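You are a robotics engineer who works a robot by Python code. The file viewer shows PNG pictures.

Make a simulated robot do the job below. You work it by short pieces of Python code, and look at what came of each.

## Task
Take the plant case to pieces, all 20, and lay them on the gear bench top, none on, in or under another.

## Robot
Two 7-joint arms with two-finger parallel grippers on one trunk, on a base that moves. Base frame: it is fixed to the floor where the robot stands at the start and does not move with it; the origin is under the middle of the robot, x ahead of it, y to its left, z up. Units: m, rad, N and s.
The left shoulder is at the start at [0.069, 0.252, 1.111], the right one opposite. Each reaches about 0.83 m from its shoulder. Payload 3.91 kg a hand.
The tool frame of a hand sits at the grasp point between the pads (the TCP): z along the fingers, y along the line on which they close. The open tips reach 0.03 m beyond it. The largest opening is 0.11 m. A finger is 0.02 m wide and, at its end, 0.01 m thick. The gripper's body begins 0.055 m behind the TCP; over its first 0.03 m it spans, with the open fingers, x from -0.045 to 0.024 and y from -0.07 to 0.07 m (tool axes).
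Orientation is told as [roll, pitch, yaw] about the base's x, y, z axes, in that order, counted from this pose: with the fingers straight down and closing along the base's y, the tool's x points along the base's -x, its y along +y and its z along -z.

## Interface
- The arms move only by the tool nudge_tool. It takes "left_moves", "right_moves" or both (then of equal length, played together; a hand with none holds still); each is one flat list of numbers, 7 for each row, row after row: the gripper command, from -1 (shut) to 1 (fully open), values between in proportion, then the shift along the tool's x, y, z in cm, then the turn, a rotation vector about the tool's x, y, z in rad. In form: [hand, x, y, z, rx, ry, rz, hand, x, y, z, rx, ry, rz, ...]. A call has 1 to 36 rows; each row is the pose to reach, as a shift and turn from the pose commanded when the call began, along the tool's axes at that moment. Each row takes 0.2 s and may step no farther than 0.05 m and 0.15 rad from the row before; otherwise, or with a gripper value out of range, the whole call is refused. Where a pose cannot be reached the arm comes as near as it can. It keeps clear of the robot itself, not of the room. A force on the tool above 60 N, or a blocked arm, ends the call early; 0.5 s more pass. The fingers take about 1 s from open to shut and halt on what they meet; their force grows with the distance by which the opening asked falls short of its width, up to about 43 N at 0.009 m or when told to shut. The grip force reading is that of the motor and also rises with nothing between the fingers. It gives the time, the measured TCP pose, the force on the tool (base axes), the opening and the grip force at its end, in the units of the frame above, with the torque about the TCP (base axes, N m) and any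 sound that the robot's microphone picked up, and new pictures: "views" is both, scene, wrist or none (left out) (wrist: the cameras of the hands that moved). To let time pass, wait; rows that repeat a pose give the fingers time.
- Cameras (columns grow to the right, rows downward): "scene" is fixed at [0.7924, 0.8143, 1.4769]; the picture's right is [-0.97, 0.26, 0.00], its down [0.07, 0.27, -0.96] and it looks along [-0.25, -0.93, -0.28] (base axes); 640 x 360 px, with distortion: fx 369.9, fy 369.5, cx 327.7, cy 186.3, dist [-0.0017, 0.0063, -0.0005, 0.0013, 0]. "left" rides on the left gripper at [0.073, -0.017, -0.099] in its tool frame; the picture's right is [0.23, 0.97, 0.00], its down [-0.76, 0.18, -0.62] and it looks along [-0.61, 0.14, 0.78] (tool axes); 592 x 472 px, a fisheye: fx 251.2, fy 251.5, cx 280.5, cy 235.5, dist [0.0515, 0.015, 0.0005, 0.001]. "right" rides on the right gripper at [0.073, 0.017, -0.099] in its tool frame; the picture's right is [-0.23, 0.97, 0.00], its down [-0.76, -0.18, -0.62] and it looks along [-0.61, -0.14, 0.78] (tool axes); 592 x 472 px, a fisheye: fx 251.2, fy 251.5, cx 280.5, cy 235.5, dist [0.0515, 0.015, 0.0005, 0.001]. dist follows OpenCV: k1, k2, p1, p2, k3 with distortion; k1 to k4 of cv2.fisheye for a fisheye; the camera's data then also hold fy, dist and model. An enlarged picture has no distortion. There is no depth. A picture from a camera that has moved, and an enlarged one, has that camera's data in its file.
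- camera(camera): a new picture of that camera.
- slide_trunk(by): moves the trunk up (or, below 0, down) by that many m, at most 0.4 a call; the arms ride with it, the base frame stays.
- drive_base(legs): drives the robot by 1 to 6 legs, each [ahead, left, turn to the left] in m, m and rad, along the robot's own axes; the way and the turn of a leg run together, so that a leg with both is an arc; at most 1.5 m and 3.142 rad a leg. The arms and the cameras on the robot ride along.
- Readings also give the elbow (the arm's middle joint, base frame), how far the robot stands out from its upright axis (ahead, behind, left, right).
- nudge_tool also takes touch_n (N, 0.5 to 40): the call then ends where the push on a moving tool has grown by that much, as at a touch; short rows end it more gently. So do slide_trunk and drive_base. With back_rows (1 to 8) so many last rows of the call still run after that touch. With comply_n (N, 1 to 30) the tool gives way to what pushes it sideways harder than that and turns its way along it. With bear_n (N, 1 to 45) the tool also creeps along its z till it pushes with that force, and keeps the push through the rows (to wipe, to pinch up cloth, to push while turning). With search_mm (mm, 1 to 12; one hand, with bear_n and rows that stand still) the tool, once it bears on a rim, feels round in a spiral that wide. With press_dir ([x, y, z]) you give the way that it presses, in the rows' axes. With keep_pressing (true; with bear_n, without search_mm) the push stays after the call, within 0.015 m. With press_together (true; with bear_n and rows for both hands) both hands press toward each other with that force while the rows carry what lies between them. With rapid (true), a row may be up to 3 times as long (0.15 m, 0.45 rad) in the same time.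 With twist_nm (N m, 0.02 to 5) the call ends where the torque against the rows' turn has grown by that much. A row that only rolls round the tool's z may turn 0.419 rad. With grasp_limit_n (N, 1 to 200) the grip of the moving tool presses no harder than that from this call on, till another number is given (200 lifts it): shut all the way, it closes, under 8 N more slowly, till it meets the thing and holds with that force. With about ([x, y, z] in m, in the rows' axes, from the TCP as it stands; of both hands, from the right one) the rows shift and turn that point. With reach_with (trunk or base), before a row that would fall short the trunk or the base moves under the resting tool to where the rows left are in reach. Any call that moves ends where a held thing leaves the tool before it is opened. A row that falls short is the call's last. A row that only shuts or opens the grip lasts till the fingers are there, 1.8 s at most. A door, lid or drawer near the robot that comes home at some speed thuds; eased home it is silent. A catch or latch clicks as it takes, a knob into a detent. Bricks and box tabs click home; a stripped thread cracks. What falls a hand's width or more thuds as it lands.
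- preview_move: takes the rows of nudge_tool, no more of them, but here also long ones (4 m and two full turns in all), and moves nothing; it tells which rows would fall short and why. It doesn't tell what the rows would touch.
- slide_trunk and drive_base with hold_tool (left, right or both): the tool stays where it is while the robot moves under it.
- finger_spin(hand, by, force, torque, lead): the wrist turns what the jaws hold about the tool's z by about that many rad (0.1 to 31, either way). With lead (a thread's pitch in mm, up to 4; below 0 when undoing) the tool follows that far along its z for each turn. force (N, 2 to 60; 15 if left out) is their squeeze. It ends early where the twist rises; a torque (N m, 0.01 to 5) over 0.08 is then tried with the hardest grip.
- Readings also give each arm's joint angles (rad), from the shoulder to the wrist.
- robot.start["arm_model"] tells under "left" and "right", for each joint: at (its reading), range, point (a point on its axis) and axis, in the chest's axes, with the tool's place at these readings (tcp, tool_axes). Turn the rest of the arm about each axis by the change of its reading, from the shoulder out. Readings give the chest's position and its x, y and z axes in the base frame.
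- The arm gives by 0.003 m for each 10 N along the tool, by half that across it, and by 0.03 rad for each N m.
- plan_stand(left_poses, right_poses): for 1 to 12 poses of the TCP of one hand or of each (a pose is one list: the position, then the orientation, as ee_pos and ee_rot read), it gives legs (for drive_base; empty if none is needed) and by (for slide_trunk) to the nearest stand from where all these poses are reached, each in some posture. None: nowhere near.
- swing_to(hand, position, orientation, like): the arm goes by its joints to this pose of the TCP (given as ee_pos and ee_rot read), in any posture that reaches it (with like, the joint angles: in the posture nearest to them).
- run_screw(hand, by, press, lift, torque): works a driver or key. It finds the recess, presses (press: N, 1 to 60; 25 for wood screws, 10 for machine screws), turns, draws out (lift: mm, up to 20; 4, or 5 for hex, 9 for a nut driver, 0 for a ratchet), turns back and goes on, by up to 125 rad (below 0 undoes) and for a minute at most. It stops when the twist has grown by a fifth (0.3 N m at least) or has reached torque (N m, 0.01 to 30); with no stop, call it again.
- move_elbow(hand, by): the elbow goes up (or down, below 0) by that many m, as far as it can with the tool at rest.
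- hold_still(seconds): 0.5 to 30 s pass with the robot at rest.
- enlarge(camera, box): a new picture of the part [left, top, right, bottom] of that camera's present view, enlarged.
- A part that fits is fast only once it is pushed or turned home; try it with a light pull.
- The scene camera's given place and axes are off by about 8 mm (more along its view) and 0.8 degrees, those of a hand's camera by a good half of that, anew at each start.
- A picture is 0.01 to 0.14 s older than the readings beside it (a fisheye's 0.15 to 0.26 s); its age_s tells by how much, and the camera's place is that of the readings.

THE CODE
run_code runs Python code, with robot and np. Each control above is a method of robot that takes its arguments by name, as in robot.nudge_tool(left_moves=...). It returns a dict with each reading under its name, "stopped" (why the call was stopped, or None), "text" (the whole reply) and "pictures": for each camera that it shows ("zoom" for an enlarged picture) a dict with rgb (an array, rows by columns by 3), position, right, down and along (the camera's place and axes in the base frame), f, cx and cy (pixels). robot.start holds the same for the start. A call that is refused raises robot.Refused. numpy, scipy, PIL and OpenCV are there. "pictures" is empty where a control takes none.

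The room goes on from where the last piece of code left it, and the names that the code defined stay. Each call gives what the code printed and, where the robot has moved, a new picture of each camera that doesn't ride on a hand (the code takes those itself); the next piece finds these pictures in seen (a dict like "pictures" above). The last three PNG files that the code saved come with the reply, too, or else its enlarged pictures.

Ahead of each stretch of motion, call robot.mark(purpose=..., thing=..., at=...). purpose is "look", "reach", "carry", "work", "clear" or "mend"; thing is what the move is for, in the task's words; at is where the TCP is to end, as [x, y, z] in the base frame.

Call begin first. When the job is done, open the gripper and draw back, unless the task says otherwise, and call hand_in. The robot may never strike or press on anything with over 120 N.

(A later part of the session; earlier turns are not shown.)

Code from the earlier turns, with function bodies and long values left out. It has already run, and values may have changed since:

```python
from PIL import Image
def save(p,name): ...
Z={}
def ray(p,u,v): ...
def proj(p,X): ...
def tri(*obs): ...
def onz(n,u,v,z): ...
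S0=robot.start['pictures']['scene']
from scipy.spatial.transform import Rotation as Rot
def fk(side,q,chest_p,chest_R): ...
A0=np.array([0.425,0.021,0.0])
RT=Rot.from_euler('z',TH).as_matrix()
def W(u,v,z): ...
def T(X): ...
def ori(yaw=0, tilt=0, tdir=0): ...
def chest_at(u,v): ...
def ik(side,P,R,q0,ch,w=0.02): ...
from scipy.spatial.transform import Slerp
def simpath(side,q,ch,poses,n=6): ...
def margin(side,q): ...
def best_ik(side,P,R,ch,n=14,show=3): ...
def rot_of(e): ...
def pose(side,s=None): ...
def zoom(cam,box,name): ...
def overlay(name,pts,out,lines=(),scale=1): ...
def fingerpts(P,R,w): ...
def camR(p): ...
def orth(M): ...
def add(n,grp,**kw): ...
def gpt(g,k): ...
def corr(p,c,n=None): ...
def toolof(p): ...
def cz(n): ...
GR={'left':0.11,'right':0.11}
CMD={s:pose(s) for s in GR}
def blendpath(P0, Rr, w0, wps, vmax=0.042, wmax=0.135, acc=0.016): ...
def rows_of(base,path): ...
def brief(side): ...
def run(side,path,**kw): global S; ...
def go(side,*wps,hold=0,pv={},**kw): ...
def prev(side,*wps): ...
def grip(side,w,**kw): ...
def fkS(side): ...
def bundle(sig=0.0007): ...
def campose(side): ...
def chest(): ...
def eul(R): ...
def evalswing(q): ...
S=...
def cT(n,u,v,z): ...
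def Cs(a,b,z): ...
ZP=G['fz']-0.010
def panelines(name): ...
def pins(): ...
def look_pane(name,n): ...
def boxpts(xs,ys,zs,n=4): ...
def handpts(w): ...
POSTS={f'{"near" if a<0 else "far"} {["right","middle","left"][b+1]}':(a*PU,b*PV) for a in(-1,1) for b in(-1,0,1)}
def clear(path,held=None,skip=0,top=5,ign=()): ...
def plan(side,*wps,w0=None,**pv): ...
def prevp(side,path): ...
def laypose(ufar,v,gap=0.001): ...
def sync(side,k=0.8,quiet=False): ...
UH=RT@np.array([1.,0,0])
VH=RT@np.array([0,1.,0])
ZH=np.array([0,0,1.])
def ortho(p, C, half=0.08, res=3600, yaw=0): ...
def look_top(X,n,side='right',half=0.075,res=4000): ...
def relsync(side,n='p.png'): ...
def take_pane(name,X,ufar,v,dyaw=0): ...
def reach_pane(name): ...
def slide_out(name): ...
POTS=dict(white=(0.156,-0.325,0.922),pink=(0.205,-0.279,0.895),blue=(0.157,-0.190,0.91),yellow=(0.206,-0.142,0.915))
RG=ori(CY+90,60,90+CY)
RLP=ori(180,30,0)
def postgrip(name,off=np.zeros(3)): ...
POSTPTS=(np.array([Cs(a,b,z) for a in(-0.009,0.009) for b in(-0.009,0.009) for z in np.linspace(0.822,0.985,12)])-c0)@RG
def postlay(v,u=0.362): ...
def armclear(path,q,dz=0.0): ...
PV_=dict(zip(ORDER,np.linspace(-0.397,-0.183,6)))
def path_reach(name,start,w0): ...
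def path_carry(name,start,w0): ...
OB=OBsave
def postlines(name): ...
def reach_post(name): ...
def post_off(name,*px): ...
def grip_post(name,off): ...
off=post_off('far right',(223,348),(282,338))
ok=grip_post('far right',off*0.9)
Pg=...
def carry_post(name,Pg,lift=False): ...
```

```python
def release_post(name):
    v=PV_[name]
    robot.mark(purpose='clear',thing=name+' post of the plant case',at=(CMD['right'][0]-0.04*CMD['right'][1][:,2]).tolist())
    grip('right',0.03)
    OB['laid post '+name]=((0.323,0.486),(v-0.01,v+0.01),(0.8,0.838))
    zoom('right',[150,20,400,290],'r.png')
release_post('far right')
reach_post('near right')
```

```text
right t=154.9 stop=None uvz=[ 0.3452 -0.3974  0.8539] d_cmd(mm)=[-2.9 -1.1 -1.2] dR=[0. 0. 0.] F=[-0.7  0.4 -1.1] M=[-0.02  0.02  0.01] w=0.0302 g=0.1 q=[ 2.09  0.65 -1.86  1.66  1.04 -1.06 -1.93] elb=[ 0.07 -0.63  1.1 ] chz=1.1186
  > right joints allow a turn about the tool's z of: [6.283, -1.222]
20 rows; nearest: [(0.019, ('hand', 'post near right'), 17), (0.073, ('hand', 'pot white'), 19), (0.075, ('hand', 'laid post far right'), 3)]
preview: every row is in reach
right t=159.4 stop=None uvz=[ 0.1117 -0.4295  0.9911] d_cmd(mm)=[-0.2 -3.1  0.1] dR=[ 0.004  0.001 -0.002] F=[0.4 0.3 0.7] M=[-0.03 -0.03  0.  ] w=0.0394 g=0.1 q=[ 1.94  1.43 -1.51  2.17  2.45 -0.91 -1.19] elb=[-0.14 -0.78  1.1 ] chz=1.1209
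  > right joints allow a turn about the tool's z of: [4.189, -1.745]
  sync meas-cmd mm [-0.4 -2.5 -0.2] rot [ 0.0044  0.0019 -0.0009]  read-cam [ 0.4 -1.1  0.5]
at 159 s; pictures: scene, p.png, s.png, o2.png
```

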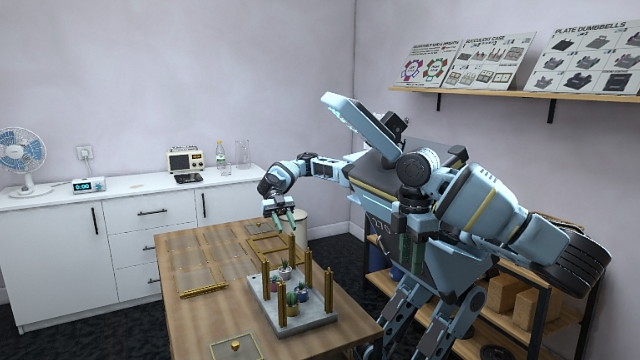

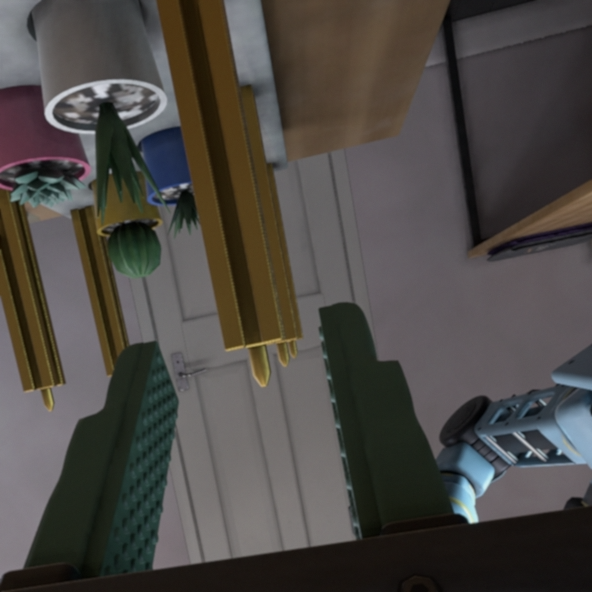

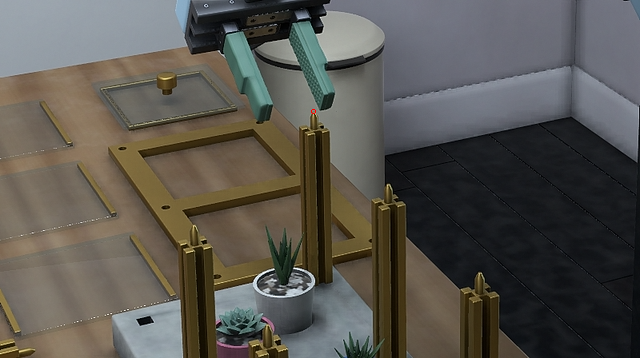

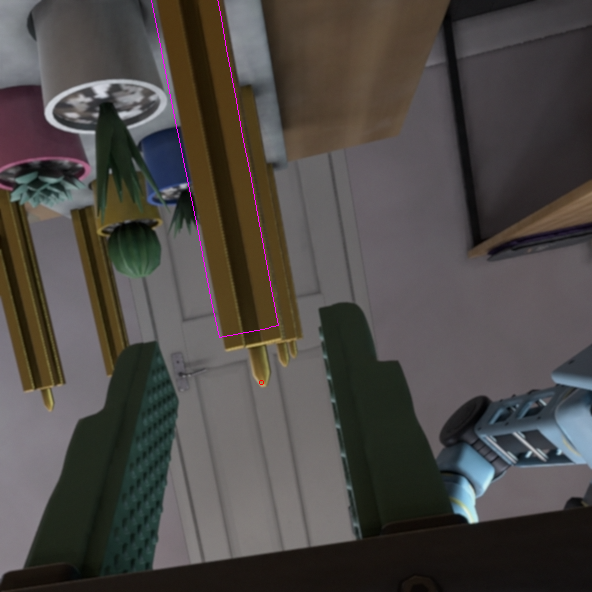

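```python
def do_post(name,*px):
    off=post_off(name,*px)
    if not grip_post(name,off*0.9): print('CHECK GRIP');return
    robot.mark(purpose='carry',thing=name+' post of the plant case',at=postlay(PV_[name]).tolist())
    Pg=CMD['right'][0]
    if not go('right',dict(P=Pg+0.024*ZH,v=0.008),touch_n=15): return
    if S['right_width']<0.012 or abs(S['right_ft_force'][2])>4: print('CHECK LIFT');return
    carry_post(name,Pg)
do_post('near right',(225,350),(282,340))
```

```text
post face [array([ 0.1204, -0.3768,  0.9726]), array([ 0.1031, -0.3768,  0.973 ])] du -0.0007
right t=161.1 stop=None uvz=[ 0.1111 -0.3932  0.9616] d_cmd(mm)=[-0.5 -1.4  0.6] dR=[-0.002  0.003  0.002] F=[ 0.8  0.1 -0.3] M=[0.02 0.02 0.03] w=0.0325 g=0.0 q=[ 2.05  1.34 -1.7   2.21  2.39 -0.76 -1.16] elb=[-0.11 -0.77  1.1 ] chz=1.1148
  > right joints allow a turn about the tool's z of: [4.538, -1.92]
right t=162.1 stop=None uvz=[ 0.1113 -0.3933  0.9615] d_cmd(mm)=[-0.4 -1.5  0.5] dR=[-0.002  0.003  0.001] F=[ 0.  -0.4  0.3] M=[-0.02 -0.03 -0.01] w=0.0175 g=33.7 q=[ 2.05  1.34 -1.7   2.21  2.4  -0.76 -1.16] elb=[-0.11 -0.77  1.1 ] chz=1.1148
  > right joints allow a turn about the tool's z of: [4.538, -1.92]
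right t=163.5 stop=None uvz=[ 0.1111 -0.3925  0.985 ] d_cmd(mm)=[-0.5 -0.7  0. ] dR=[-0.002  0.001  0.   ] F=[ 0.2 -0.  -0.8] M=[-0.04  0.02  0.01] w=0.0175 g=34.1 q=[ 2.08  1.35 -1.66  2.22  2.4  -0.8  -1.1 ] elb=[-0.11 -0.77  1.1 ] chz=1.1148
  > right joints allow a turn about the tool's z of: [4.363, -1.92]
  > heard: pop
22 rows; nearest: [(0.016, ('held', 'pot white'), 2), (0.023, ('hand', 'laid post far right'), 21), (0.024, ('held', 'laid post far right'), 21), (0.041, ('hand', 'post far middle'), 21)]
preview: every row is in reach
right t=168.4 stop=None uvz=[ 0.3461 -0.3536  0.8631] d_cmd(mm)=[-0.9  0.6 -1.9] dR=[-0.     0.002  0.004] F=[-0.   0.3 -1. ] M=[0.01 0.07 0.  ] w=0.0175 g=33.3 q=[ 2.13  0.54 -1.88  1.64  1.07 -1.08 -1.86] elb=[ 0.09 -0.6   1.12] chz=1.119
  > right joints allow a turn about the tool's z of: [6.109, -1.222]
  sync meas-cmd mm [-1.1  0.9 -0.9] rot [0.0002 0.0016 0.0037]  read-cam [ 0.5 -0.6 -2. ]
right t=169.8 stop=stopped in row 4 (right hand): the force on the tool changed by as much as was asked; the commanded pose now lies on the row's line, as far along as the tool got uvz=[ 0.3489 -0.3535  0.853 ] d_cmd(mm)=[1.9 0.7 6. ] dR=[ 0.001 -0.     0.004] F=[ 0.   0.2 -0.2] M=[-0.01 -0.02  0.01] w=0.0175 g=34.2 q=[ 2.1   0.54 -1.88  1.62  1.05 -1.07 -1.85] elb=[ 0.09 -0.6   1.11] chz=1.119
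  > right joints allow a turn about the tool's z of: [6.109, -1.222]
  > stopped in row 4 (right hand): the force on the tool changed by as much as was asked; the commanded pose now lies on the row's line, as far along as the tool got
target z 0.852
at 170 s; pictures: scene, s.png, r.png
```

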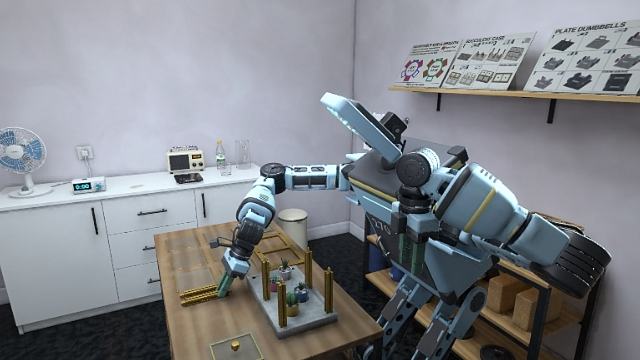

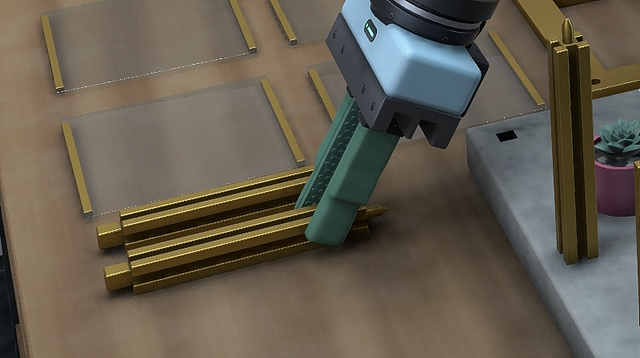

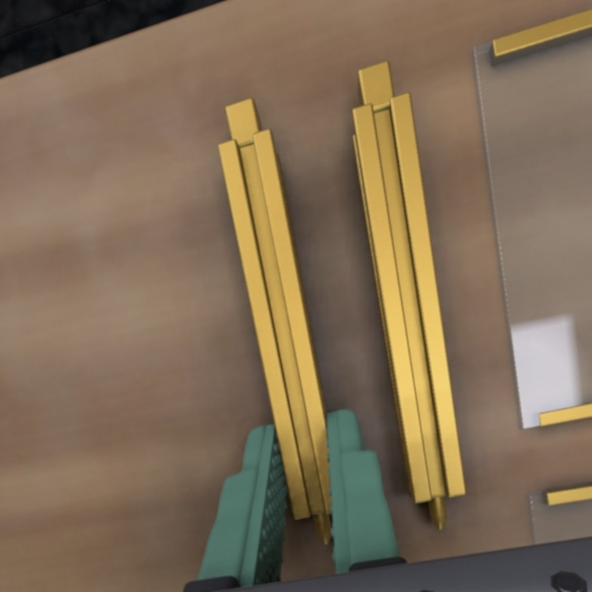

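```python
def minclear(path,skip=0,ign=()):
    m=9
    for P,R,w in path[skip:]:
        Q=((P+handpts(w)@R.T)-A0)@RT
        for k,b in OB.items():
            if k in ign or k.startswith('laid'): continue
            b=np.array(b);m=min(m,np.linalg.norm(np.maximum(0,np.maximum(b[:,0]-Q,Q-b[:,1])),axis=1).min())
    return m
release_post('near right')
m=minclear(path_reach('far middle',CMD['right'],0.03),0,['table']);print(m)
if m>0.014: reach_post('far middle')
```

```text
right t=170.4 stop=None uvz=[ 0.3489 -0.3535  0.853 ] d_cmd(mm)=[0. 0. 0.] dR=[0. 0. 0.] F=[-1.   0.7 -0.2] M=[-0.03 -0.01  0.  ] w=0.0306 g=0.1 q=[ 2.1   0.54 -1.88  1.62  1.05 -1.07 -1.85] elb=[ 0.09 -0.6   1.11] chz=1.119
  > right joints allow a turn about the tool's z of: [6.109, -1.222]
0.02026877812569112
20 rows; nearest: [(0.02, ('hand', 'post far middle'), 19), (0.067, ('hand', 'pot white'), 19), (0.071, ('hand', 'laid post near right'), 3)]
preview: every row is in reach
right t=174.8 stop=None uvz=[ 0.246  -0.2928  0.9911] d_cmd(mm)=[-2.6 -0.6  0.1] dR=[-0.007  0.001 -0.002] F=[0.4 0.2 0.3] M=[-0.   -0.02  0.  ] w=0.0397 g=0.0 q=[ 1.91  0.83 -1.42  1.74  2.24 -0.85 -0.95] elb=[ 0.03 -0.68  1.08] chz=1.1232
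  > right joints allow a turn about the tool's z of: [4.363, -2.269]
  sync meas-cmd mm [-2.7  0.3  0.1] rot [-0.0061  0.0007 -0.0016]  read-cam [ 0.2 -1.8 -0. ]
at 175 s; pictures: scene, p.png, s.png, o2.png
```

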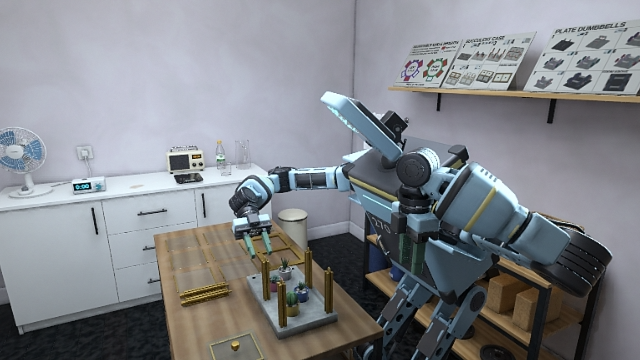

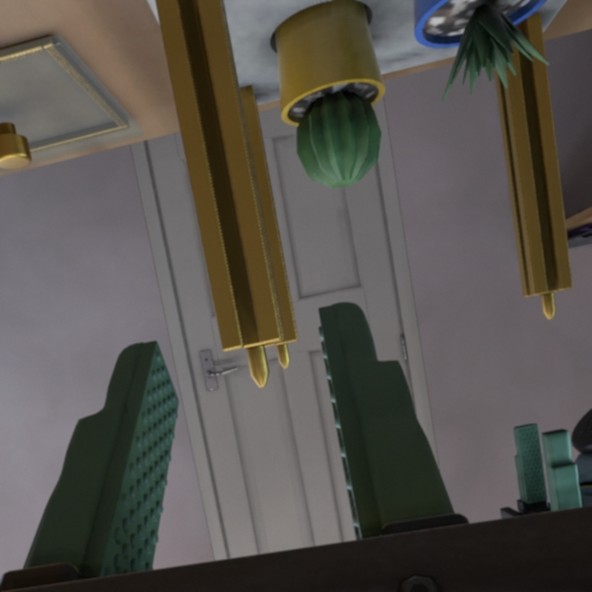

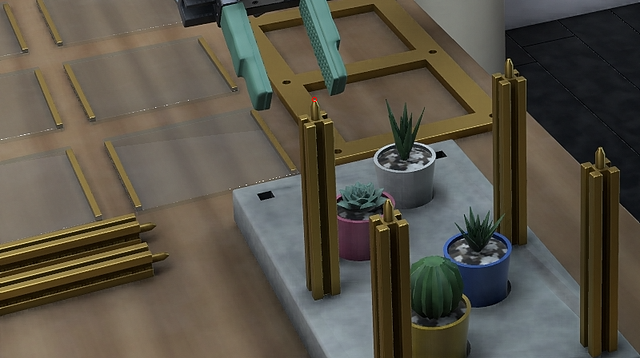

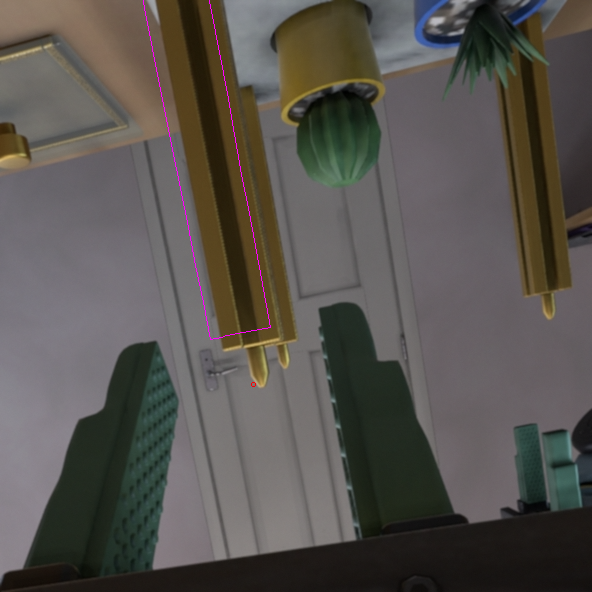

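```python
do_post('far middle',(223,351),(281,341))
```

```text
post face [array([ 0.2551, -0.2426,  0.9728]), array([ 0.2378, -0.2426,  0.9732])] du -0.0027
right t=176.1 stop=None uvz=[ 0.2476 -0.2596  0.9624] d_cmd(mm)=[ 1.2 -1.9  1.4] dR=[ 0.001 -0.002  0.   ] F=[ 0.5 -0.   0.9] M=[-0.02  0.02 -0.02] w=0.0324 g=0.1 q=[ 1.88  0.75 -1.47  1.72  2.2  -0.76 -0.95] elb=[ 0.05 -0.66  1.06] chz=1.1216
  > right joints allow a turn about the tool's z of: [4.363, -2.269]
right t=176.8 stop=None uvz=[ 0.248  -0.2595  0.9625] d_cmd(mm)=[ 1.5 -1.9  1.5] dR=[ 0.001 -0.002  0.   ] F=[ 0.5 -0.3 -0.4] M=[0.03 0.   0.01] w=0.0176 g=33.3 q=[ 1.88  0.75 -1.47  1.72  2.2  -0.76 -0.95] elb=[ 0.05 -0.66  1.06] chz=1.1215
  > right joints allow a turn about the tool's z of: [4.363, -2.269]
right t=178.1 stop=None uvz=[ 0.2501 -0.2582  0.9847] d_cmd(mm)=[ 3.6 -0.6 -0.3] dR=[ 0.001 -0.003 -0.002] F=[-0.1 -0.8 -0.9] M=[0.   0.01 0.03] w=0.0174 g=32.6 q=[ 1.95  0.76 -1.48  1.73  2.23 -0.78 -0.91] elb=[ 0.05 -0.66  1.08] chz=1.1184
  > right joints allow a turn about the tool's z of: [4.363, -2.269]
  > heard: pop
20 rows; nearest: [(0.023, ('hand', 'laid post near right'), 19), (0.024, ('held', 'laid post near right'), 19), (0.031, ('held', 'pot pink'), 2), (0.043, ('hand', 'pot pink'), 19)]
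preview: every row is in reach
right t=182.5 stop=None uvz=[ 0.3483 -0.3124  0.8655] d_cmd(mm)=[ 1.3 -1.   0.5] dR=[ 0.003  0.004 -0.003] F=[-0.4  0.9 -1.7] M=[0.01 0.05 0.  ] w=0.0174 g=33.4 q=[ 2.15  0.42 -1.91  1.58  1.11 -1.08 -1.8 ] elb=[ 0.11 -0.56  1.12] chz=1.1183
  > right joints allow a turn about the tool's z of: [5.934, -1.396]
  sync meas-cmd mm [ 2.  -1.2  0.5] rot [ 0.003   0.0045 -0.0028]  read-cam [-1.4  0.4  0.1]
right t=183.9 stop=stopped in row 4 (right hand): the force on the tool changed by as much as was asked; the commanded pose now lies on the row's line, as far along as the tool got uvz=[ 0.3495 -0.3119  0.8538] d_cmd(mm)=[ 2.5 -0.5  6.8] dR=[-0.    -0.002 -0.004] F=[0.4 0.  0.6] M=[-0.   -0.06  0.01] w=0.0174 g=33.4 q=[ 2.13  0.42 -1.92  1.58  1.08 -1.08 -1.78] elb=[ 0.1  -0.56  1.12] chz=1.1182
  > right joints allow a turn about the tool's z of: [5.934, -1.396]
  > stopped in row 4 (right hand): the force on the tool changed by as much as was asked; the commanded pose now lies on the row's line, as far along as the tool got
target z 0.852
at 184 s; pictures: scene, s.png, r.png
```

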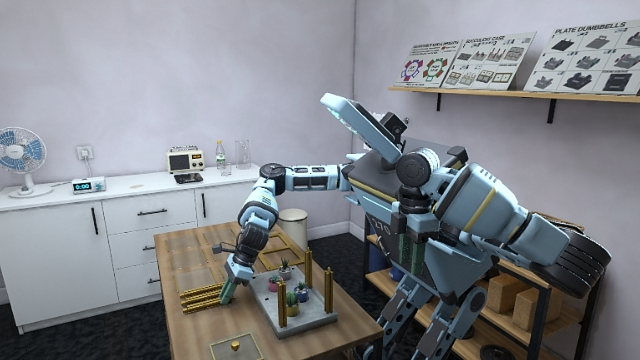

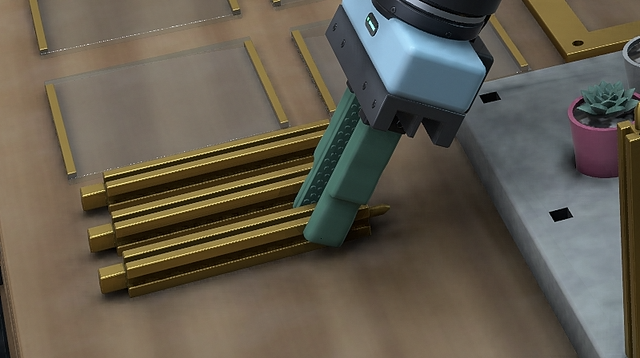

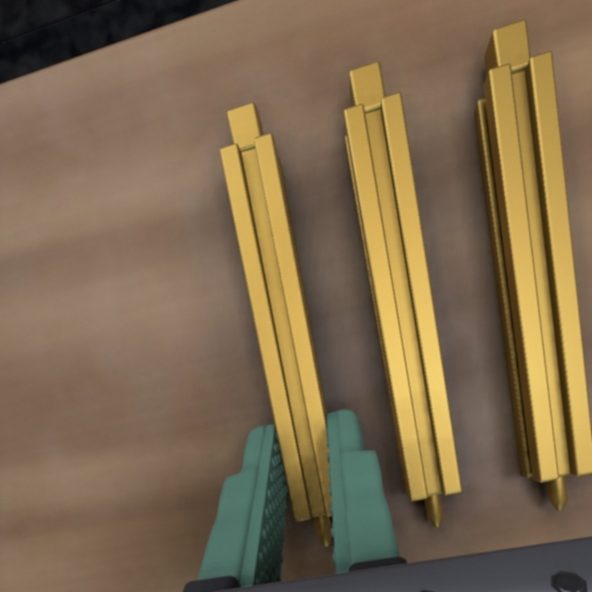

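```python
release_post('far middle')
m=minclear(path_reach('near middle',CMD['right'],0.03),0,['table']);print(m)
if m>0.014: reach_post('near middle')
```

```text
right t=184.5 stop=None uvz=[ 0.3494 -0.3119  0.8537] d_cmd(mm)=[-0.1  0.  -0.1] dR=[0. 0. 0.] F=[ 0.2 -0.2  0. ] M=[0.   0.01 0.01] w=0.0304 g=0.1 q=[ 2.13  0.42 -1.92  1.58  1.08 -1.08 -1.78] elb=[ 0.1  -0.56  1.12] chz=1.1183
  > right joints allow a turn about the tool's z of: [5.934, -1.396]
0.0198344911309766
20 rows; nearest: [(0.02, ('hand', 'post near middle'), 18), (0.052, ('hand', 'pot white'), 15), (0.063, ('hand', 'pot pink'), 6)]
preview: every row is in reach
right t=189.0 stop=None uvz=[ 0.1108 -0.2921  0.9915] d_cmd(mm)=[-2.4 -1.1  0.5] dR=[0.005 0.001 0.008] F=[ 0.3  0.8 -0.4] M=[0.   0.   0.01] w=0.0395 g=0.0 q=[ 2.    1.08 -1.56  2.28  2.08 -0.61 -0.68] elb=[-0.03 -0.73  1.09] chz=1.1159
  > right joints allow a turn about the tool's z of: [4.363, -2.443]
  sync meas-cmd mm [-2.7 -0.9 -0.7] rot [0.0047 0.0005 0.0082]  read-cam [ 0.7 -0.3  2.3]
at 189 s; pictures: scene, p.png, s.png, o2.png
```

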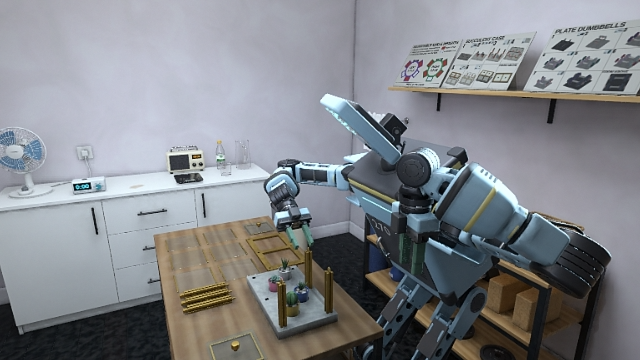

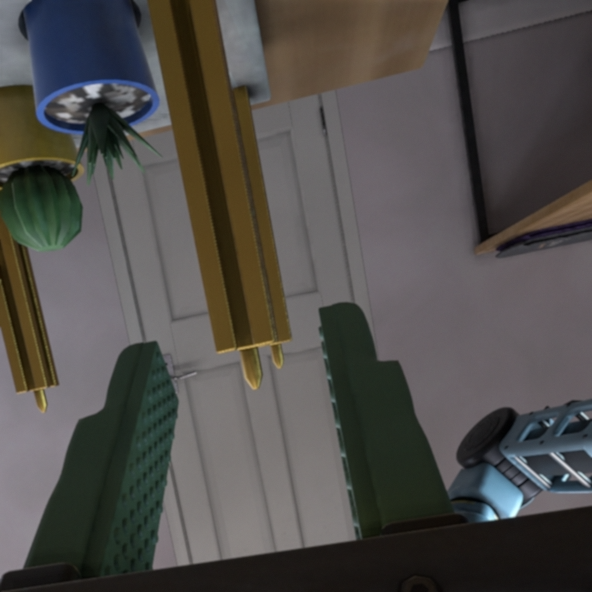

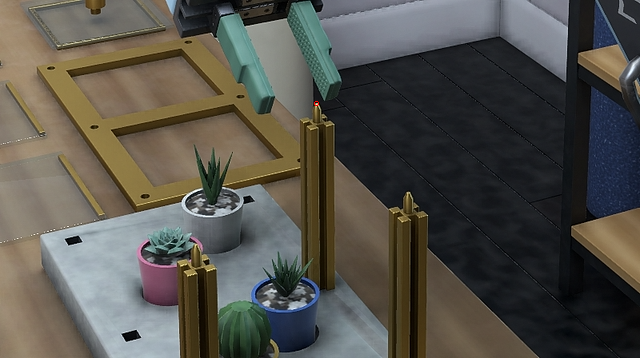

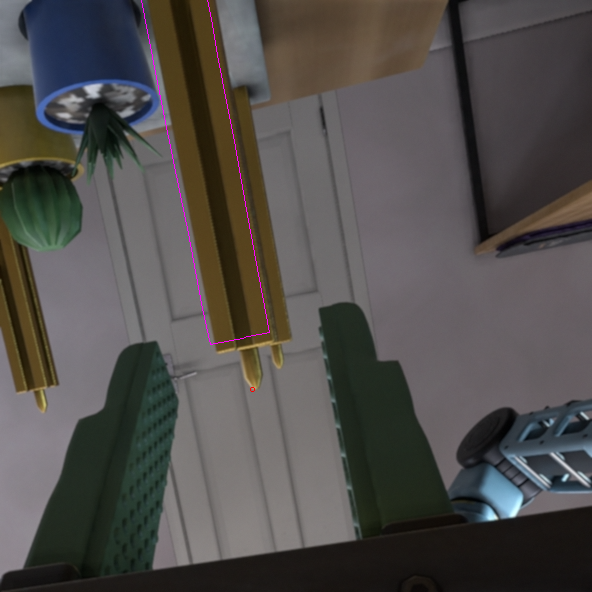

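```python
do_post('near middle',(217,353),(274,343))
```

```text
post face [array([ 0.1211, -0.2414,  0.9716]), array([ 0.1039, -0.2414,  0.9719])] du -0.0012
right t=190.2 stop=None uvz=[ 0.1127 -0.2571  0.9628] d_cmd(mm)=[ 0.3 -0.6  1.8] dR=[0.005 0.001 0.004] F=[-0.   0.9 -0.5] M=[-0.01  0.02  0.01] w=0.0314 g=0.0 q=[ 2.    0.96 -1.66  2.26  1.93 -0.5  -0.57] elb=[ 0.   -0.71  1.09] chz=1.117
  > right joints allow a turn about the tool's z of: [4.363, -2.443]
right t=191.1 stop=None uvz=[ 0.1126 -0.2569  0.963 ] d_cmd(mm)=[ 0.2 -0.5  2. ] dR=[-0.005  0.001  0.003] F=[-2.1  0.8  0.6] M=[-0.04 -0.02  0.07] w=0.0175 g=33.5 q=[ 2.01  0.96 -1.66  2.26  1.92 -0.5  -0.56] elb=[ 0.   -0.71  1.09] chz=1.1169
  > right joints allow a turn about the tool's z of: [4.363, -2.443]
right t=192.5 stop=None uvz=[ 0.1135 -0.2581  0.9877] d_cmd(mm)=[ 1.1 -1.7  2.7] dR=[-0.005  0.001  0.001] F=[-0.4 -0.2 -1.7] M=[-0.06  0.    0.04] w=0.0175 g=33.2 q=[ 2.05  0.96 -1.62  2.26  1.96 -0.55 -0.52] elb=[ 0.   -0.71  1.1 ] chz=1.1169
  > right joints allow a turn about the tool's z of: [4.189, -2.618]
  > heard: pop
22 rows; nearest: [(0.02, ('held', 'pot blue'), 2), (0.023, ('hand', 'laid post far middle'), 21), (0.024, ('held', 'laid post far middle'), 21), (0.043, ('hand', 'pot pink'), 21)]
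preview: every row is in reach
right t=197.2 stop=None uvz=[ 0.3477 -0.2701  0.867 ] d_cmd(mm)=[ 0.7 -1.5  2. ] dR=[ 0.     0.001 -0.004] F=[ 0.4 -1.1 -0.9] M=[-0.02  0.05  0.  ] w=0.0175 g=33.3 q=[ 2.17  0.31 -1.93  1.52  1.14 -1.1  -1.75] elb=[ 0.11 -0.53  1.12] chz=1.1167
  > right joints allow a turn about the tool's z of: [5.76, -1.396]
  sync meas-cmd mm [ 1.4 -1.   2.2] rot [-0.0002  0.0003 -0.0036]  read-cam [-1.3 -1.  -0.5]
right t=198.9 stop=stopped in row 5 (right hand): the force on the tool changed by as much as was asked; the commanded pose now lies on the row's line, as far along as the tool got uvz=[ 0.3482 -0.2688  0.8534] d_cmd(mm)=[ 1.2 -0.2  6.4] dR=[-0.002 -0.007 -0.005] F=[-0.2 -0.3  0.2] M=[-0.01  0.05 -0.03] w=0.0175 g=32.9 q=[ 2.15  0.3  -1.94  1.52  1.1  -1.09 -1.72] elb=[ 0.11 -0.53  1.12] chz=1.1167
  > right joints allow a turn about the tool's z of: [5.76, -1.396]
  > stopped in row 5 (right hand): the force on the tool changed by as much as was asked; the commanded pose now lies on the row's line, as far along as the tool got
target z 0.852
at 199 s; pictures: scene, s.png, r.png
```

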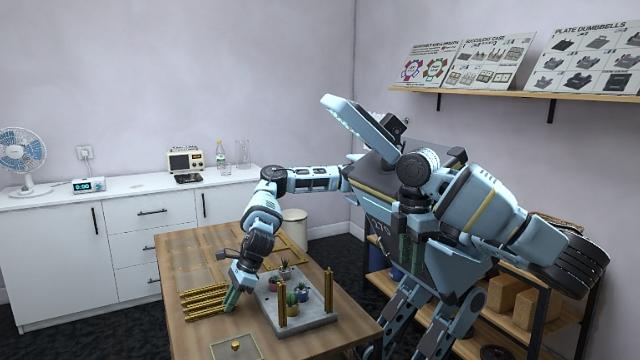

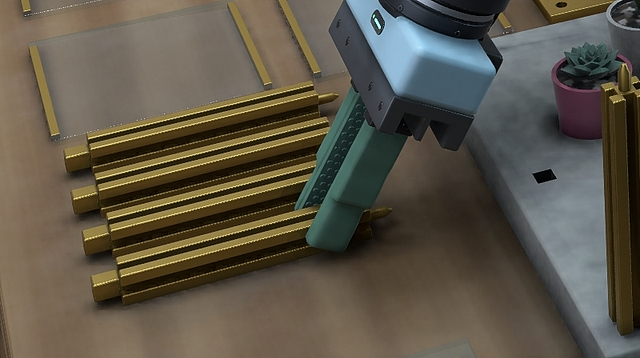

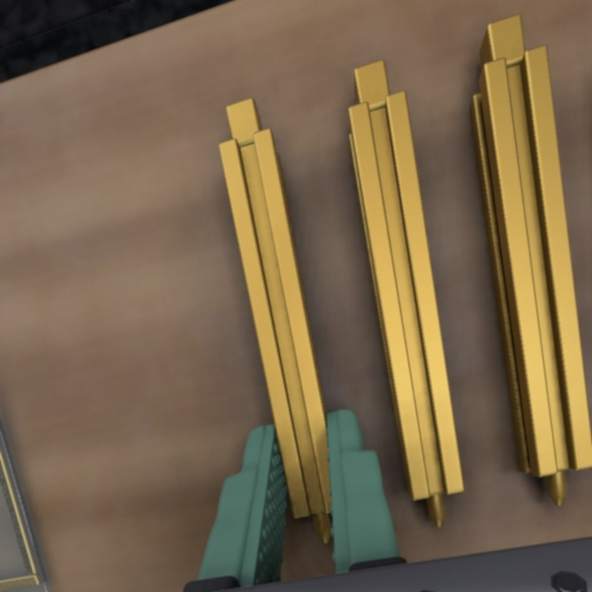

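```python
release_post('near middle')
m=minclear(path_reach('far left',CMD['right'],0.03),0,['table']);print(m)
if m>0.014: reach_post('far left')
```

```text
right t=199.5 stop=None uvz=[ 0.3468 -0.2702  0.8542] d_cmd(mm)=[-1.4 -1.4  0.8] dR=[0.004 0.006 0.011] F=[ 0.3 -1.3 -0.2] M=[ 0.03 -0.02  0.03] w=0.0303 g=0.1 q=[ 2.15  0.31 -1.93  1.52  1.11 -1.08 -1.74] elb=[ 0.11 -0.53  1.12] chz=1.1167
  > right joints allow a turn about the tool's z of: [5.76, -1.396]
0.020270469377814623
20 rows; nearest: [(0.02, ('hand', 'post far left'), 19), (0.038, ('hand', 'pot white'), 19), (0.048, ('hand', 'pot pink'), 19)]
preview: every row is in reach
right t=204.0 stop=None uvz=[ 0.2502 -0.1584  0.9912] d_cmd(mm)=[ 0.4 -1.5  0.2] dR=[-0.007  0.006  0.008] F=[ 0.5 -0.3  0.6] M=[ 0.02 -0.02 -0.01] w=0.0394 g=0.0 q=[ 1.94  0.5  -1.44  1.64  2.04 -0.73 -0.69] elb=[ 0.09 -0.58  1.07] chz=1.1181
  > right joints allow a turn about the tool's z of: [4.189, -2.443]
  sync meas-cmd mm [-0.1 -1.4  0.3] rot [-0.006   0.0059  0.0081]  read-cam [ 1.1 -0.2 -0.1]
at 204 s; pictures: scene, p.png, s.png, o2.png
```

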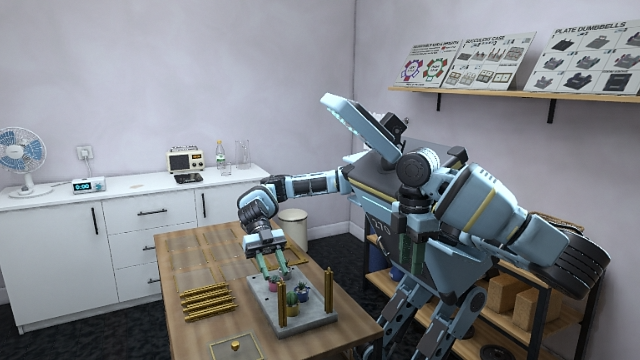

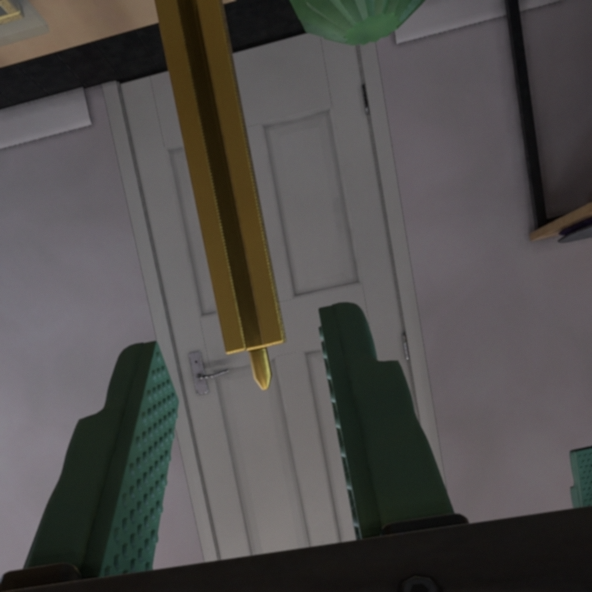

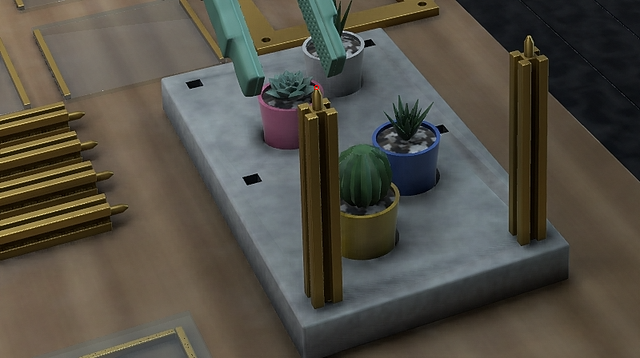

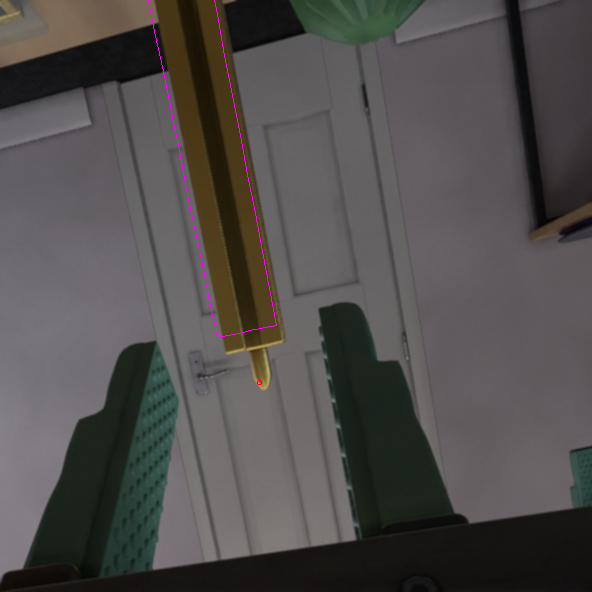

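```python
do_post('far left',(226,354),(283,343))
```

```text
post face [array([ 0.2576, -0.1072,  0.974 ]), array([ 0.2403, -0.1072,  0.9741])] du -0.0014
right t=205.6 stop=None uvz=[ 0.2486 -0.1222  0.9608] d_cmd(mm)=[-0.2  0.1 -0.2] dR=[ 0.003  0.002 -0.001] F=[0.2 0.7 0.3] M=[-0.01  0.    0.01] w=0.0322 g=0.1 q=[ 1.91  0.41 -1.49  1.59  1.99 -0.65 -0.68] elb=[ 0.1  -0.56  1.06] chz=1.1169
  > right joints allow a turn about the tool's z of: [4.189, -2.443]
right t=206.3 stop=None uvz=[ 0.2485 -0.1221  0.9608] d_cmd(mm)=[-0.3  0.1 -0.2] dR=[0.005 0.002 0.002] F=[-0.1  0.7  0. ] M=[-0.   -0.05  0.  ] w=0.0174 g=33.7 q=[ 1.91  0.41 -1.49  1.59  1.99 -0.65 -0.68] elb=[ 0.1  -0.56  1.06] chz=1.1169
  > right joints allow a turn about the tool's z of: [4.189, -2.443]
right t=207.8 stop=None uvz=[ 0.249  -0.1233  0.9842] d_cmd(mm)=[ 0.1 -1.  -0.8] dR=[0.005 0.002 0.002] F=[ 0.5 -0.9 -0.6] M=[-0.05  0.02  0.01] w=0.0172 g=33.3 q=[ 1.95  0.41 -1.47  1.6   2.   -0.68 -0.64] elb=[ 0.1  -0.56  1.07] chz=1.1169
  > right joints allow a turn about the tool's z of: [4.189, -2.443]
  > heard: pop
20 rows; nearest: [(0.023, ('hand', 'laid post near middle'), 19), (0.024, ('held', 'laid post near middle'), 19), (0.03, ('held', 'pot yellow'), 2), (0.033, ('hand', 'pot yellow'), 19)]
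preview: every row is in reach
right t=212.1 stop=None uvz=[ 0.3476 -0.2259  0.8632] d_cmd(mm)=[ 0.6 -0.1 -1.8] dR=[-0.001  0.004 -0.002] F=[ 0.   0.  -1.4] M=[-0.02  0.04  0.02] w=0.0172 g=32.9 q=[ 2.18  0.18 -1.95  1.43  1.18 -1.09 -1.71] elb=[ 0.12 -0.49  1.13] chz=1.1139
  > right joints allow a turn about the tool's z of: [5.76, -1.396]
  sync meas-cmd mm [ 0.4 -0.  -1.1] rot [-0.0004  0.0034 -0.0016]  read-cam [ 0.5 -0.1 -1.3]
right t=213.5 stop=stopped in row 4 (right hand): the force on the tool changed by as much as was asked; the commanded pose now lies on the row's line, as far along as the tool got uvz=[ 0.3461 -0.2251  0.8518] d_cmd(mm)=[-0.9  0.7  4.8] dR=[-0.001  0.004 -0.002] F=[ 0.6 -0.2  1.1] M=[-0.01  0.06  0.  ] w=0.0172 g=33.0 q=[ 2.16  0.18 -1.96  1.42  1.16 -1.08 -1.7 ] elb=[ 0.12 -0.48  1.12] chz=1.1139
  > right joints allow a turn about the tool's z of: [5.76, -1.396]
  > stopped in row 4 (right hand): the force on the tool changed by as much as was asked; the commanded pose now lies on the row's line, as far along as the tool got
target z 0.852
at 214 s; pictures: scene, s.png, r.png
```

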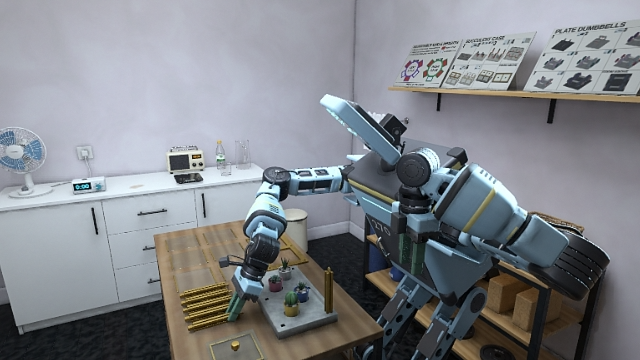

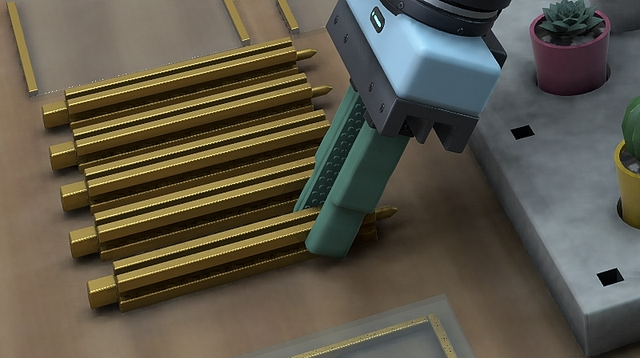

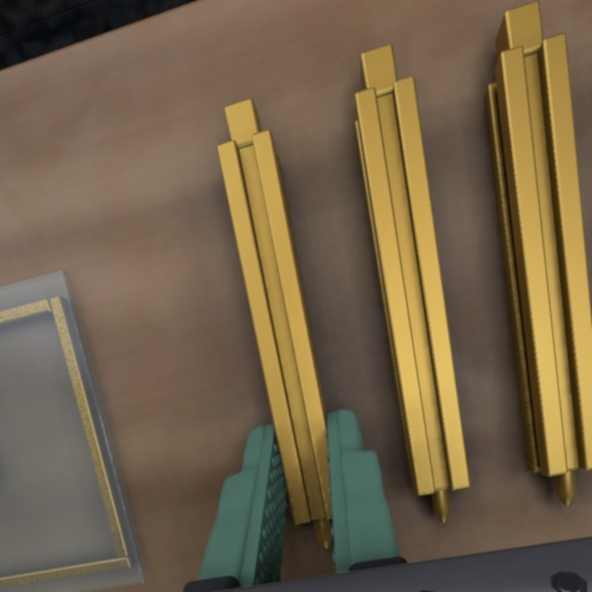

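```python
print('lid edge',cT('r.png',63,271,0.826),cT('r.png',143,582,0.826))
release_post('far left')
m=minclear(path_reach('near left',CMD['right'],0.03),0,['table']);print(m)
if m>0.014: reach_post('near left')
```

```text
lid edge [ 0.441  -0.1471  0.826 ] [ 0.3185 -0.1469  0.826 ]
right t=214.1 stop=None uvz=[ 0.3461 -0.2252  0.8517] d_cmd(mm)=[ 0.1 -0.1 -0.1] dR=[0. 0. 0.] F=[0.3 0.5 0. ] M=[-0.02 -0.01  0.03] w=0.0304 g=0.1 q=[ 2.16  0.18 -1.96  1.42  1.16 -1.08 -1.7 ] elb=[ 0.12 -0.48  1.12] chz=1.1139
  > right joints allow a turn about the tool's z of: [5.76, -1.396]
0.020275934198393814
20 rows; nearest: [(0.02, ('hand', 'post near left'), 19), (0.031, ('hand', 'pot white'), 18), (0.062, ('hand', 'pot blue'), 15)]
preview: every row is in reach
right t=218.5 stop=None uvz=[ 0.1125 -0.1558  0.9913] d_cmd(mm)=[-1.9 -0.1  0.3] dR=[0.003 0.002 0.007] F=[ 0.3  0.4 -0.8] M=[-0.04 -0.02 -0.01] w=0.0394 g=0.1 q=[ 2.04  0.64 -1.59  2.18  1.57 -0.5  -0.06] elb=[ 0.07 -0.63  1.09] chz=1.1142
  > right joints allow a turn about the tool's z of: [2.967, -2.967]
  sync meas-cmd mm [-1.3 -0.2  0.2] rot [0.0027 0.0019 0.0064]  read-cam [-1.2  0.1  0.2]
at 219 s; pictures: scene, p.png, s.png, o2.png
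```

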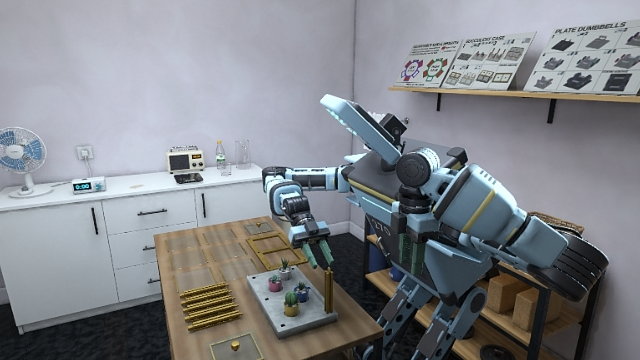

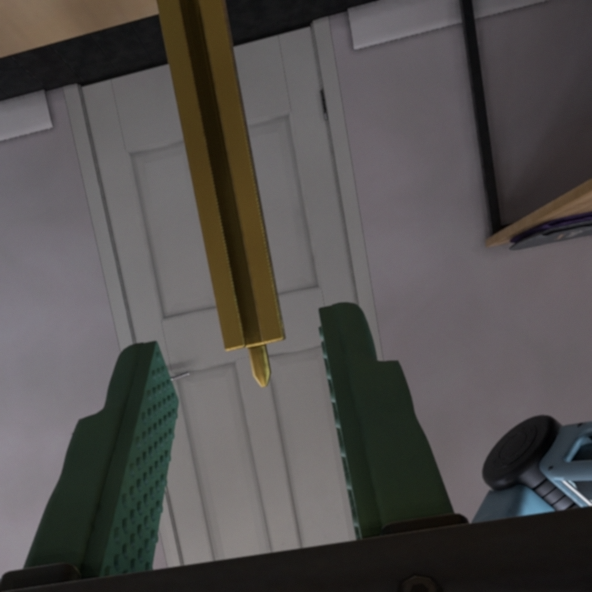

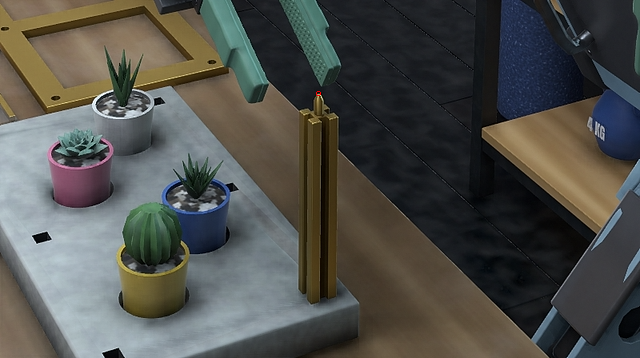

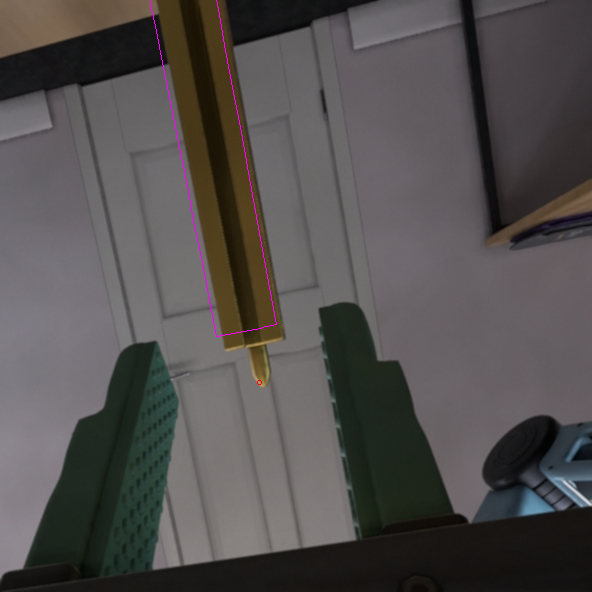

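```python
PV_['near left']=-0.184
name='near left';Pg=postgrip(name);L=postlay(PV_[name]);c=T(Pg);l=T(L);sl=Slerp([0,1],Rot.from_matrix([RG,RLP]))
pp=blendpath(Pg+0.024*ZH,RG,0.018,[dict(P=Pg+0.135*ZH,r=0.03),dict(P=W(0.5*(c[0]+l[0])+0.02,0.5*(c[1]+l[1]),1.075),R=sl(0.45).as_matrix(),r=0.05),dict(P=L+0.07*ZH,R=RLP,r=0.04),dict(P=L+0.013*ZH)])
b=np.array(OB['pot yellow']);m=min(np.linalg.norm(np.maximum(0,np.maximum(b[:,0]-Q,Q-b[:,1])),axis=1).min() for Q in [((P+POSTPTS@R.T)-A0)@RT for P,R,w in pp]);print(m)
if m>0.02: do_post('near left',(225,350),(283,340))
```

```text
0.029875286428686643
post face [array([ 0.1223, -0.106 ,  0.973 ]), array([ 0.1049, -0.106 ,  0.9734])] du -0.0014
right t=220.0 stop=None uvz=[ 0.1145 -0.1228  0.9612] d_cmd(mm)=[ 1.  -1.8  0.2] dR=[ 0.001 -0.003  0.004] F=[-0.1 -0.1 -0.1] M=[ 0.    0.02 -0.02] w=0.0317 g=0.1 q=[ 1.99  0.52 -1.63  2.12  1.37 -0.48  0.08] elb=[ 0.09 -0.59  1.07] chz=1.1142
  > right joints allow a turn about the tool's z of: [3.142, -6.283]
right t=221.0 stop=None uvz=[ 0.1139 -0.1227  0.9618] d_cmd(mm)=[ 0.4 -1.6  0.8] dR=[ 0.001 -0.003 -0.002] F=[ 2.  -0.5  1.2] M=[-0.03 -0.03  0.02] w=0.0174 g=34.4 q=[ 1.99  0.52 -1.63  2.12  1.37 -0.48  0.08] elb=[ 0.09 -0.59  1.07] chz=1.1142
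  > right joints allow a turn about the tool's z of: [3.142, -6.283]
right t=222.5 stop=None uvz=[ 0.1129 -0.1217  0.9858] d_cmd(mm)=[-0.6 -0.7  0.8] dR=[ 0.001 -0.003 -0.002] F=[-1.1 -0.1 -1.3] M=[-0.02 -0.01 -0.04] w=0.0174 g=34.2 q=[ 2.05  0.52 -1.61  2.13  1.44 -0.5   0.08] elb=[ 0.09 -0.6   1.09] chz=1.1146
  > right joints allow a turn about the tool's z of: [2.967, -6.283]
  > heard: pop
22 rows; nearest: [(0.022, ('hand', 'laid post far left'), 21), (0.023, ('held', 'laid post far left'), 21), (0.03, ('hand', 'lidL'), 21), (0.03, ('held', 'pot yellow'), 7)]
preview: every row is in reach
right t=227.2 stop=None uvz=[ 0.3488 -0.1847  0.8661] d_cmd(mm)=[ 1.8 -0.6  1.1] dR=[ 0.005 -0.003 -0.002] F=[-0.2  0.  -0.9] M=[-0.02  0.05  0.01] w=0.0174 g=33.6 q=[ 2.14  0.08 -1.9   1.33  1.17 -1.13 -1.72] elb=[ 0.12 -0.45  1.12] chz=1.1168
  > right joints allow a turn about the tool's z of: [5.585, -1.222]
  sync meas-cmd mm [ 2.2 -1.   0.9] rot [ 0.0046 -0.0036 -0.0022]  read-cam [-0.8  0.7  0.4]
right t=228.6 stop=stopped in row 4 (right hand): the force on the tool changed by as much as was asked; the commanded pose now lies on the row's line, as far along as the tool got uvz=[ 0.3475 -0.1847  0.8539] d_cmd(mm)=[ 0.5 -0.7  6.9] dR=[ 0.005 -0.002 -0.002] F=[-0.9  0.3  0.1] M=[0.01 0.06 0.  ] w=0.0174 g=34.3 q=[ 2.13  0.07 -1.93  1.32  1.16 -1.11 -1.7 ] elb=[ 0.12 -0.45  1.11] chz=1.1173
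  > right joints allow a turn about the tool's z of: [5.585, -1.396]
  > stopped in row 4 (right hand): the force on the tool changed by as much as was asked; the commanded pose now lies on the row's line, as far along as the tool got
target z 0.852
at 229 s; pictures: scene, s.png, r.png
```

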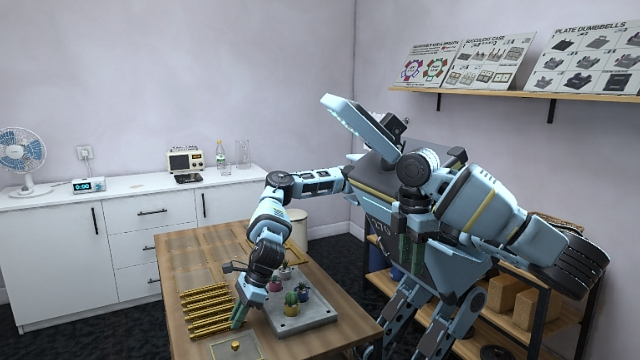

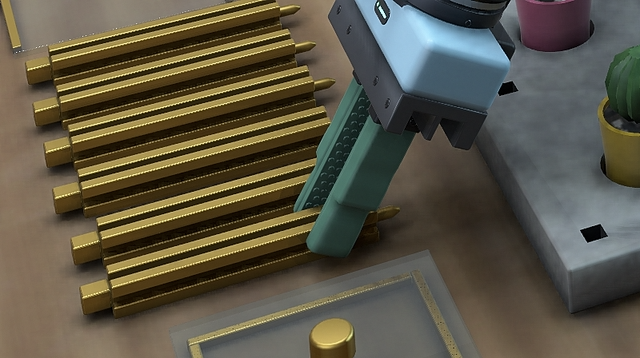

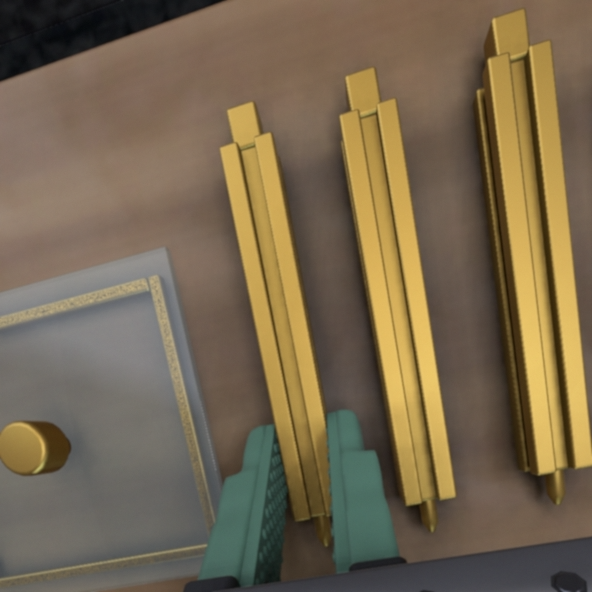

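```python
release_post('near left')
RP=ori(55);ZR=0.873
def reach_pot(k,first=False):
    u,v,z=POTS[k];X=W(u,v,ZR);P0,R0_=CMD['right']
    robot.mark(purpose='reach',thing=k+' pot of the plant case',at=W(u,v,0.885).tolist())
    if first: wps=[dict(P=P0-0.06*R0_[:,2]+0.02*ZH,r=0.04),dict(P=W(0.24,-0.19,0.99),R=ori(110,10),w=0.066,r=0.05),dict(P=W(u,v,0.985),R=RP,r=0.03),dict(P=W(u,v,0.945))]
    else: wps=[dict(P=np.r_[P0[:2],0.985],r=0.035),dict(P=W(u,v,0.985),R=RP,w=0.066,r=0.03),dict(P=W(u,v,0.945))]
    path=plan('right',*wps);clear(path,skip=3,top=3,ign=['table','pot '+k])
    if not prevp('right',path): return
    run('right',path);sync('right',0.0);look_top(X,'p.png',half=0.06,res=5000)
    c=proj(dict(S0),X);zoom('scene',[c[0]-60,c[1]-45,c[0]+60,c[1]+35],'s.png')
reach_pot('blue',True)
```

```text
right t=229.2 stop=None uvz=[ 0.3476 -0.1846  0.8538] d_cmd(mm)=[ 0.1  0.1 -0.1] dR=[-0.007  0.006 -0.001] F=[-0.3 -0.3 -0.2] M=[0.04 0.03 0.03] w=0.0304 g=0.1 q=[ 2.13  0.06 -1.93  1.31  1.17 -1.11 -1.71] elb=[ 0.12 -0.45  1.11] chz=1.1173
  > right joints allow a turn about the tool's z of: [5.585, -1.396]
21 rows; nearest: [(0.036, ('hand', 'pot yellow'), 20), (0.039, ('hand', 'pot pink'), 20), (0.067, ('hand', 'laid post far left'), 3)]
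preview: every row is in reach
right t=233.8 stop=None uvz=[ 0.1569 -0.1891  0.9444] d_cmd(mm)=[-0.1  0.9 -0.6] dR=[-0.004 -0.001  0.007] F=[ 0.3 -0.1 -0.3] M=[-0.02 -0.01 -0.01] w=0.0664 g=0.1 q=[ 2.28  0.21 -1.68  1.76  1.74 -1.48  0.57] elb=[ 0.12 -0.49  1.16] chz=1.11
  > right joints allow a turn about the tool's z of: [2.443, -3.491]
  sync meas-cmd mm [-0.5  1.  -0.6] rot [-0.0043  0.0012  0.0054]  read-cam [ 0.9 -0.1 -0. ]
at 234 s; pictures: scene, p.png, o_p.png, s.png
```

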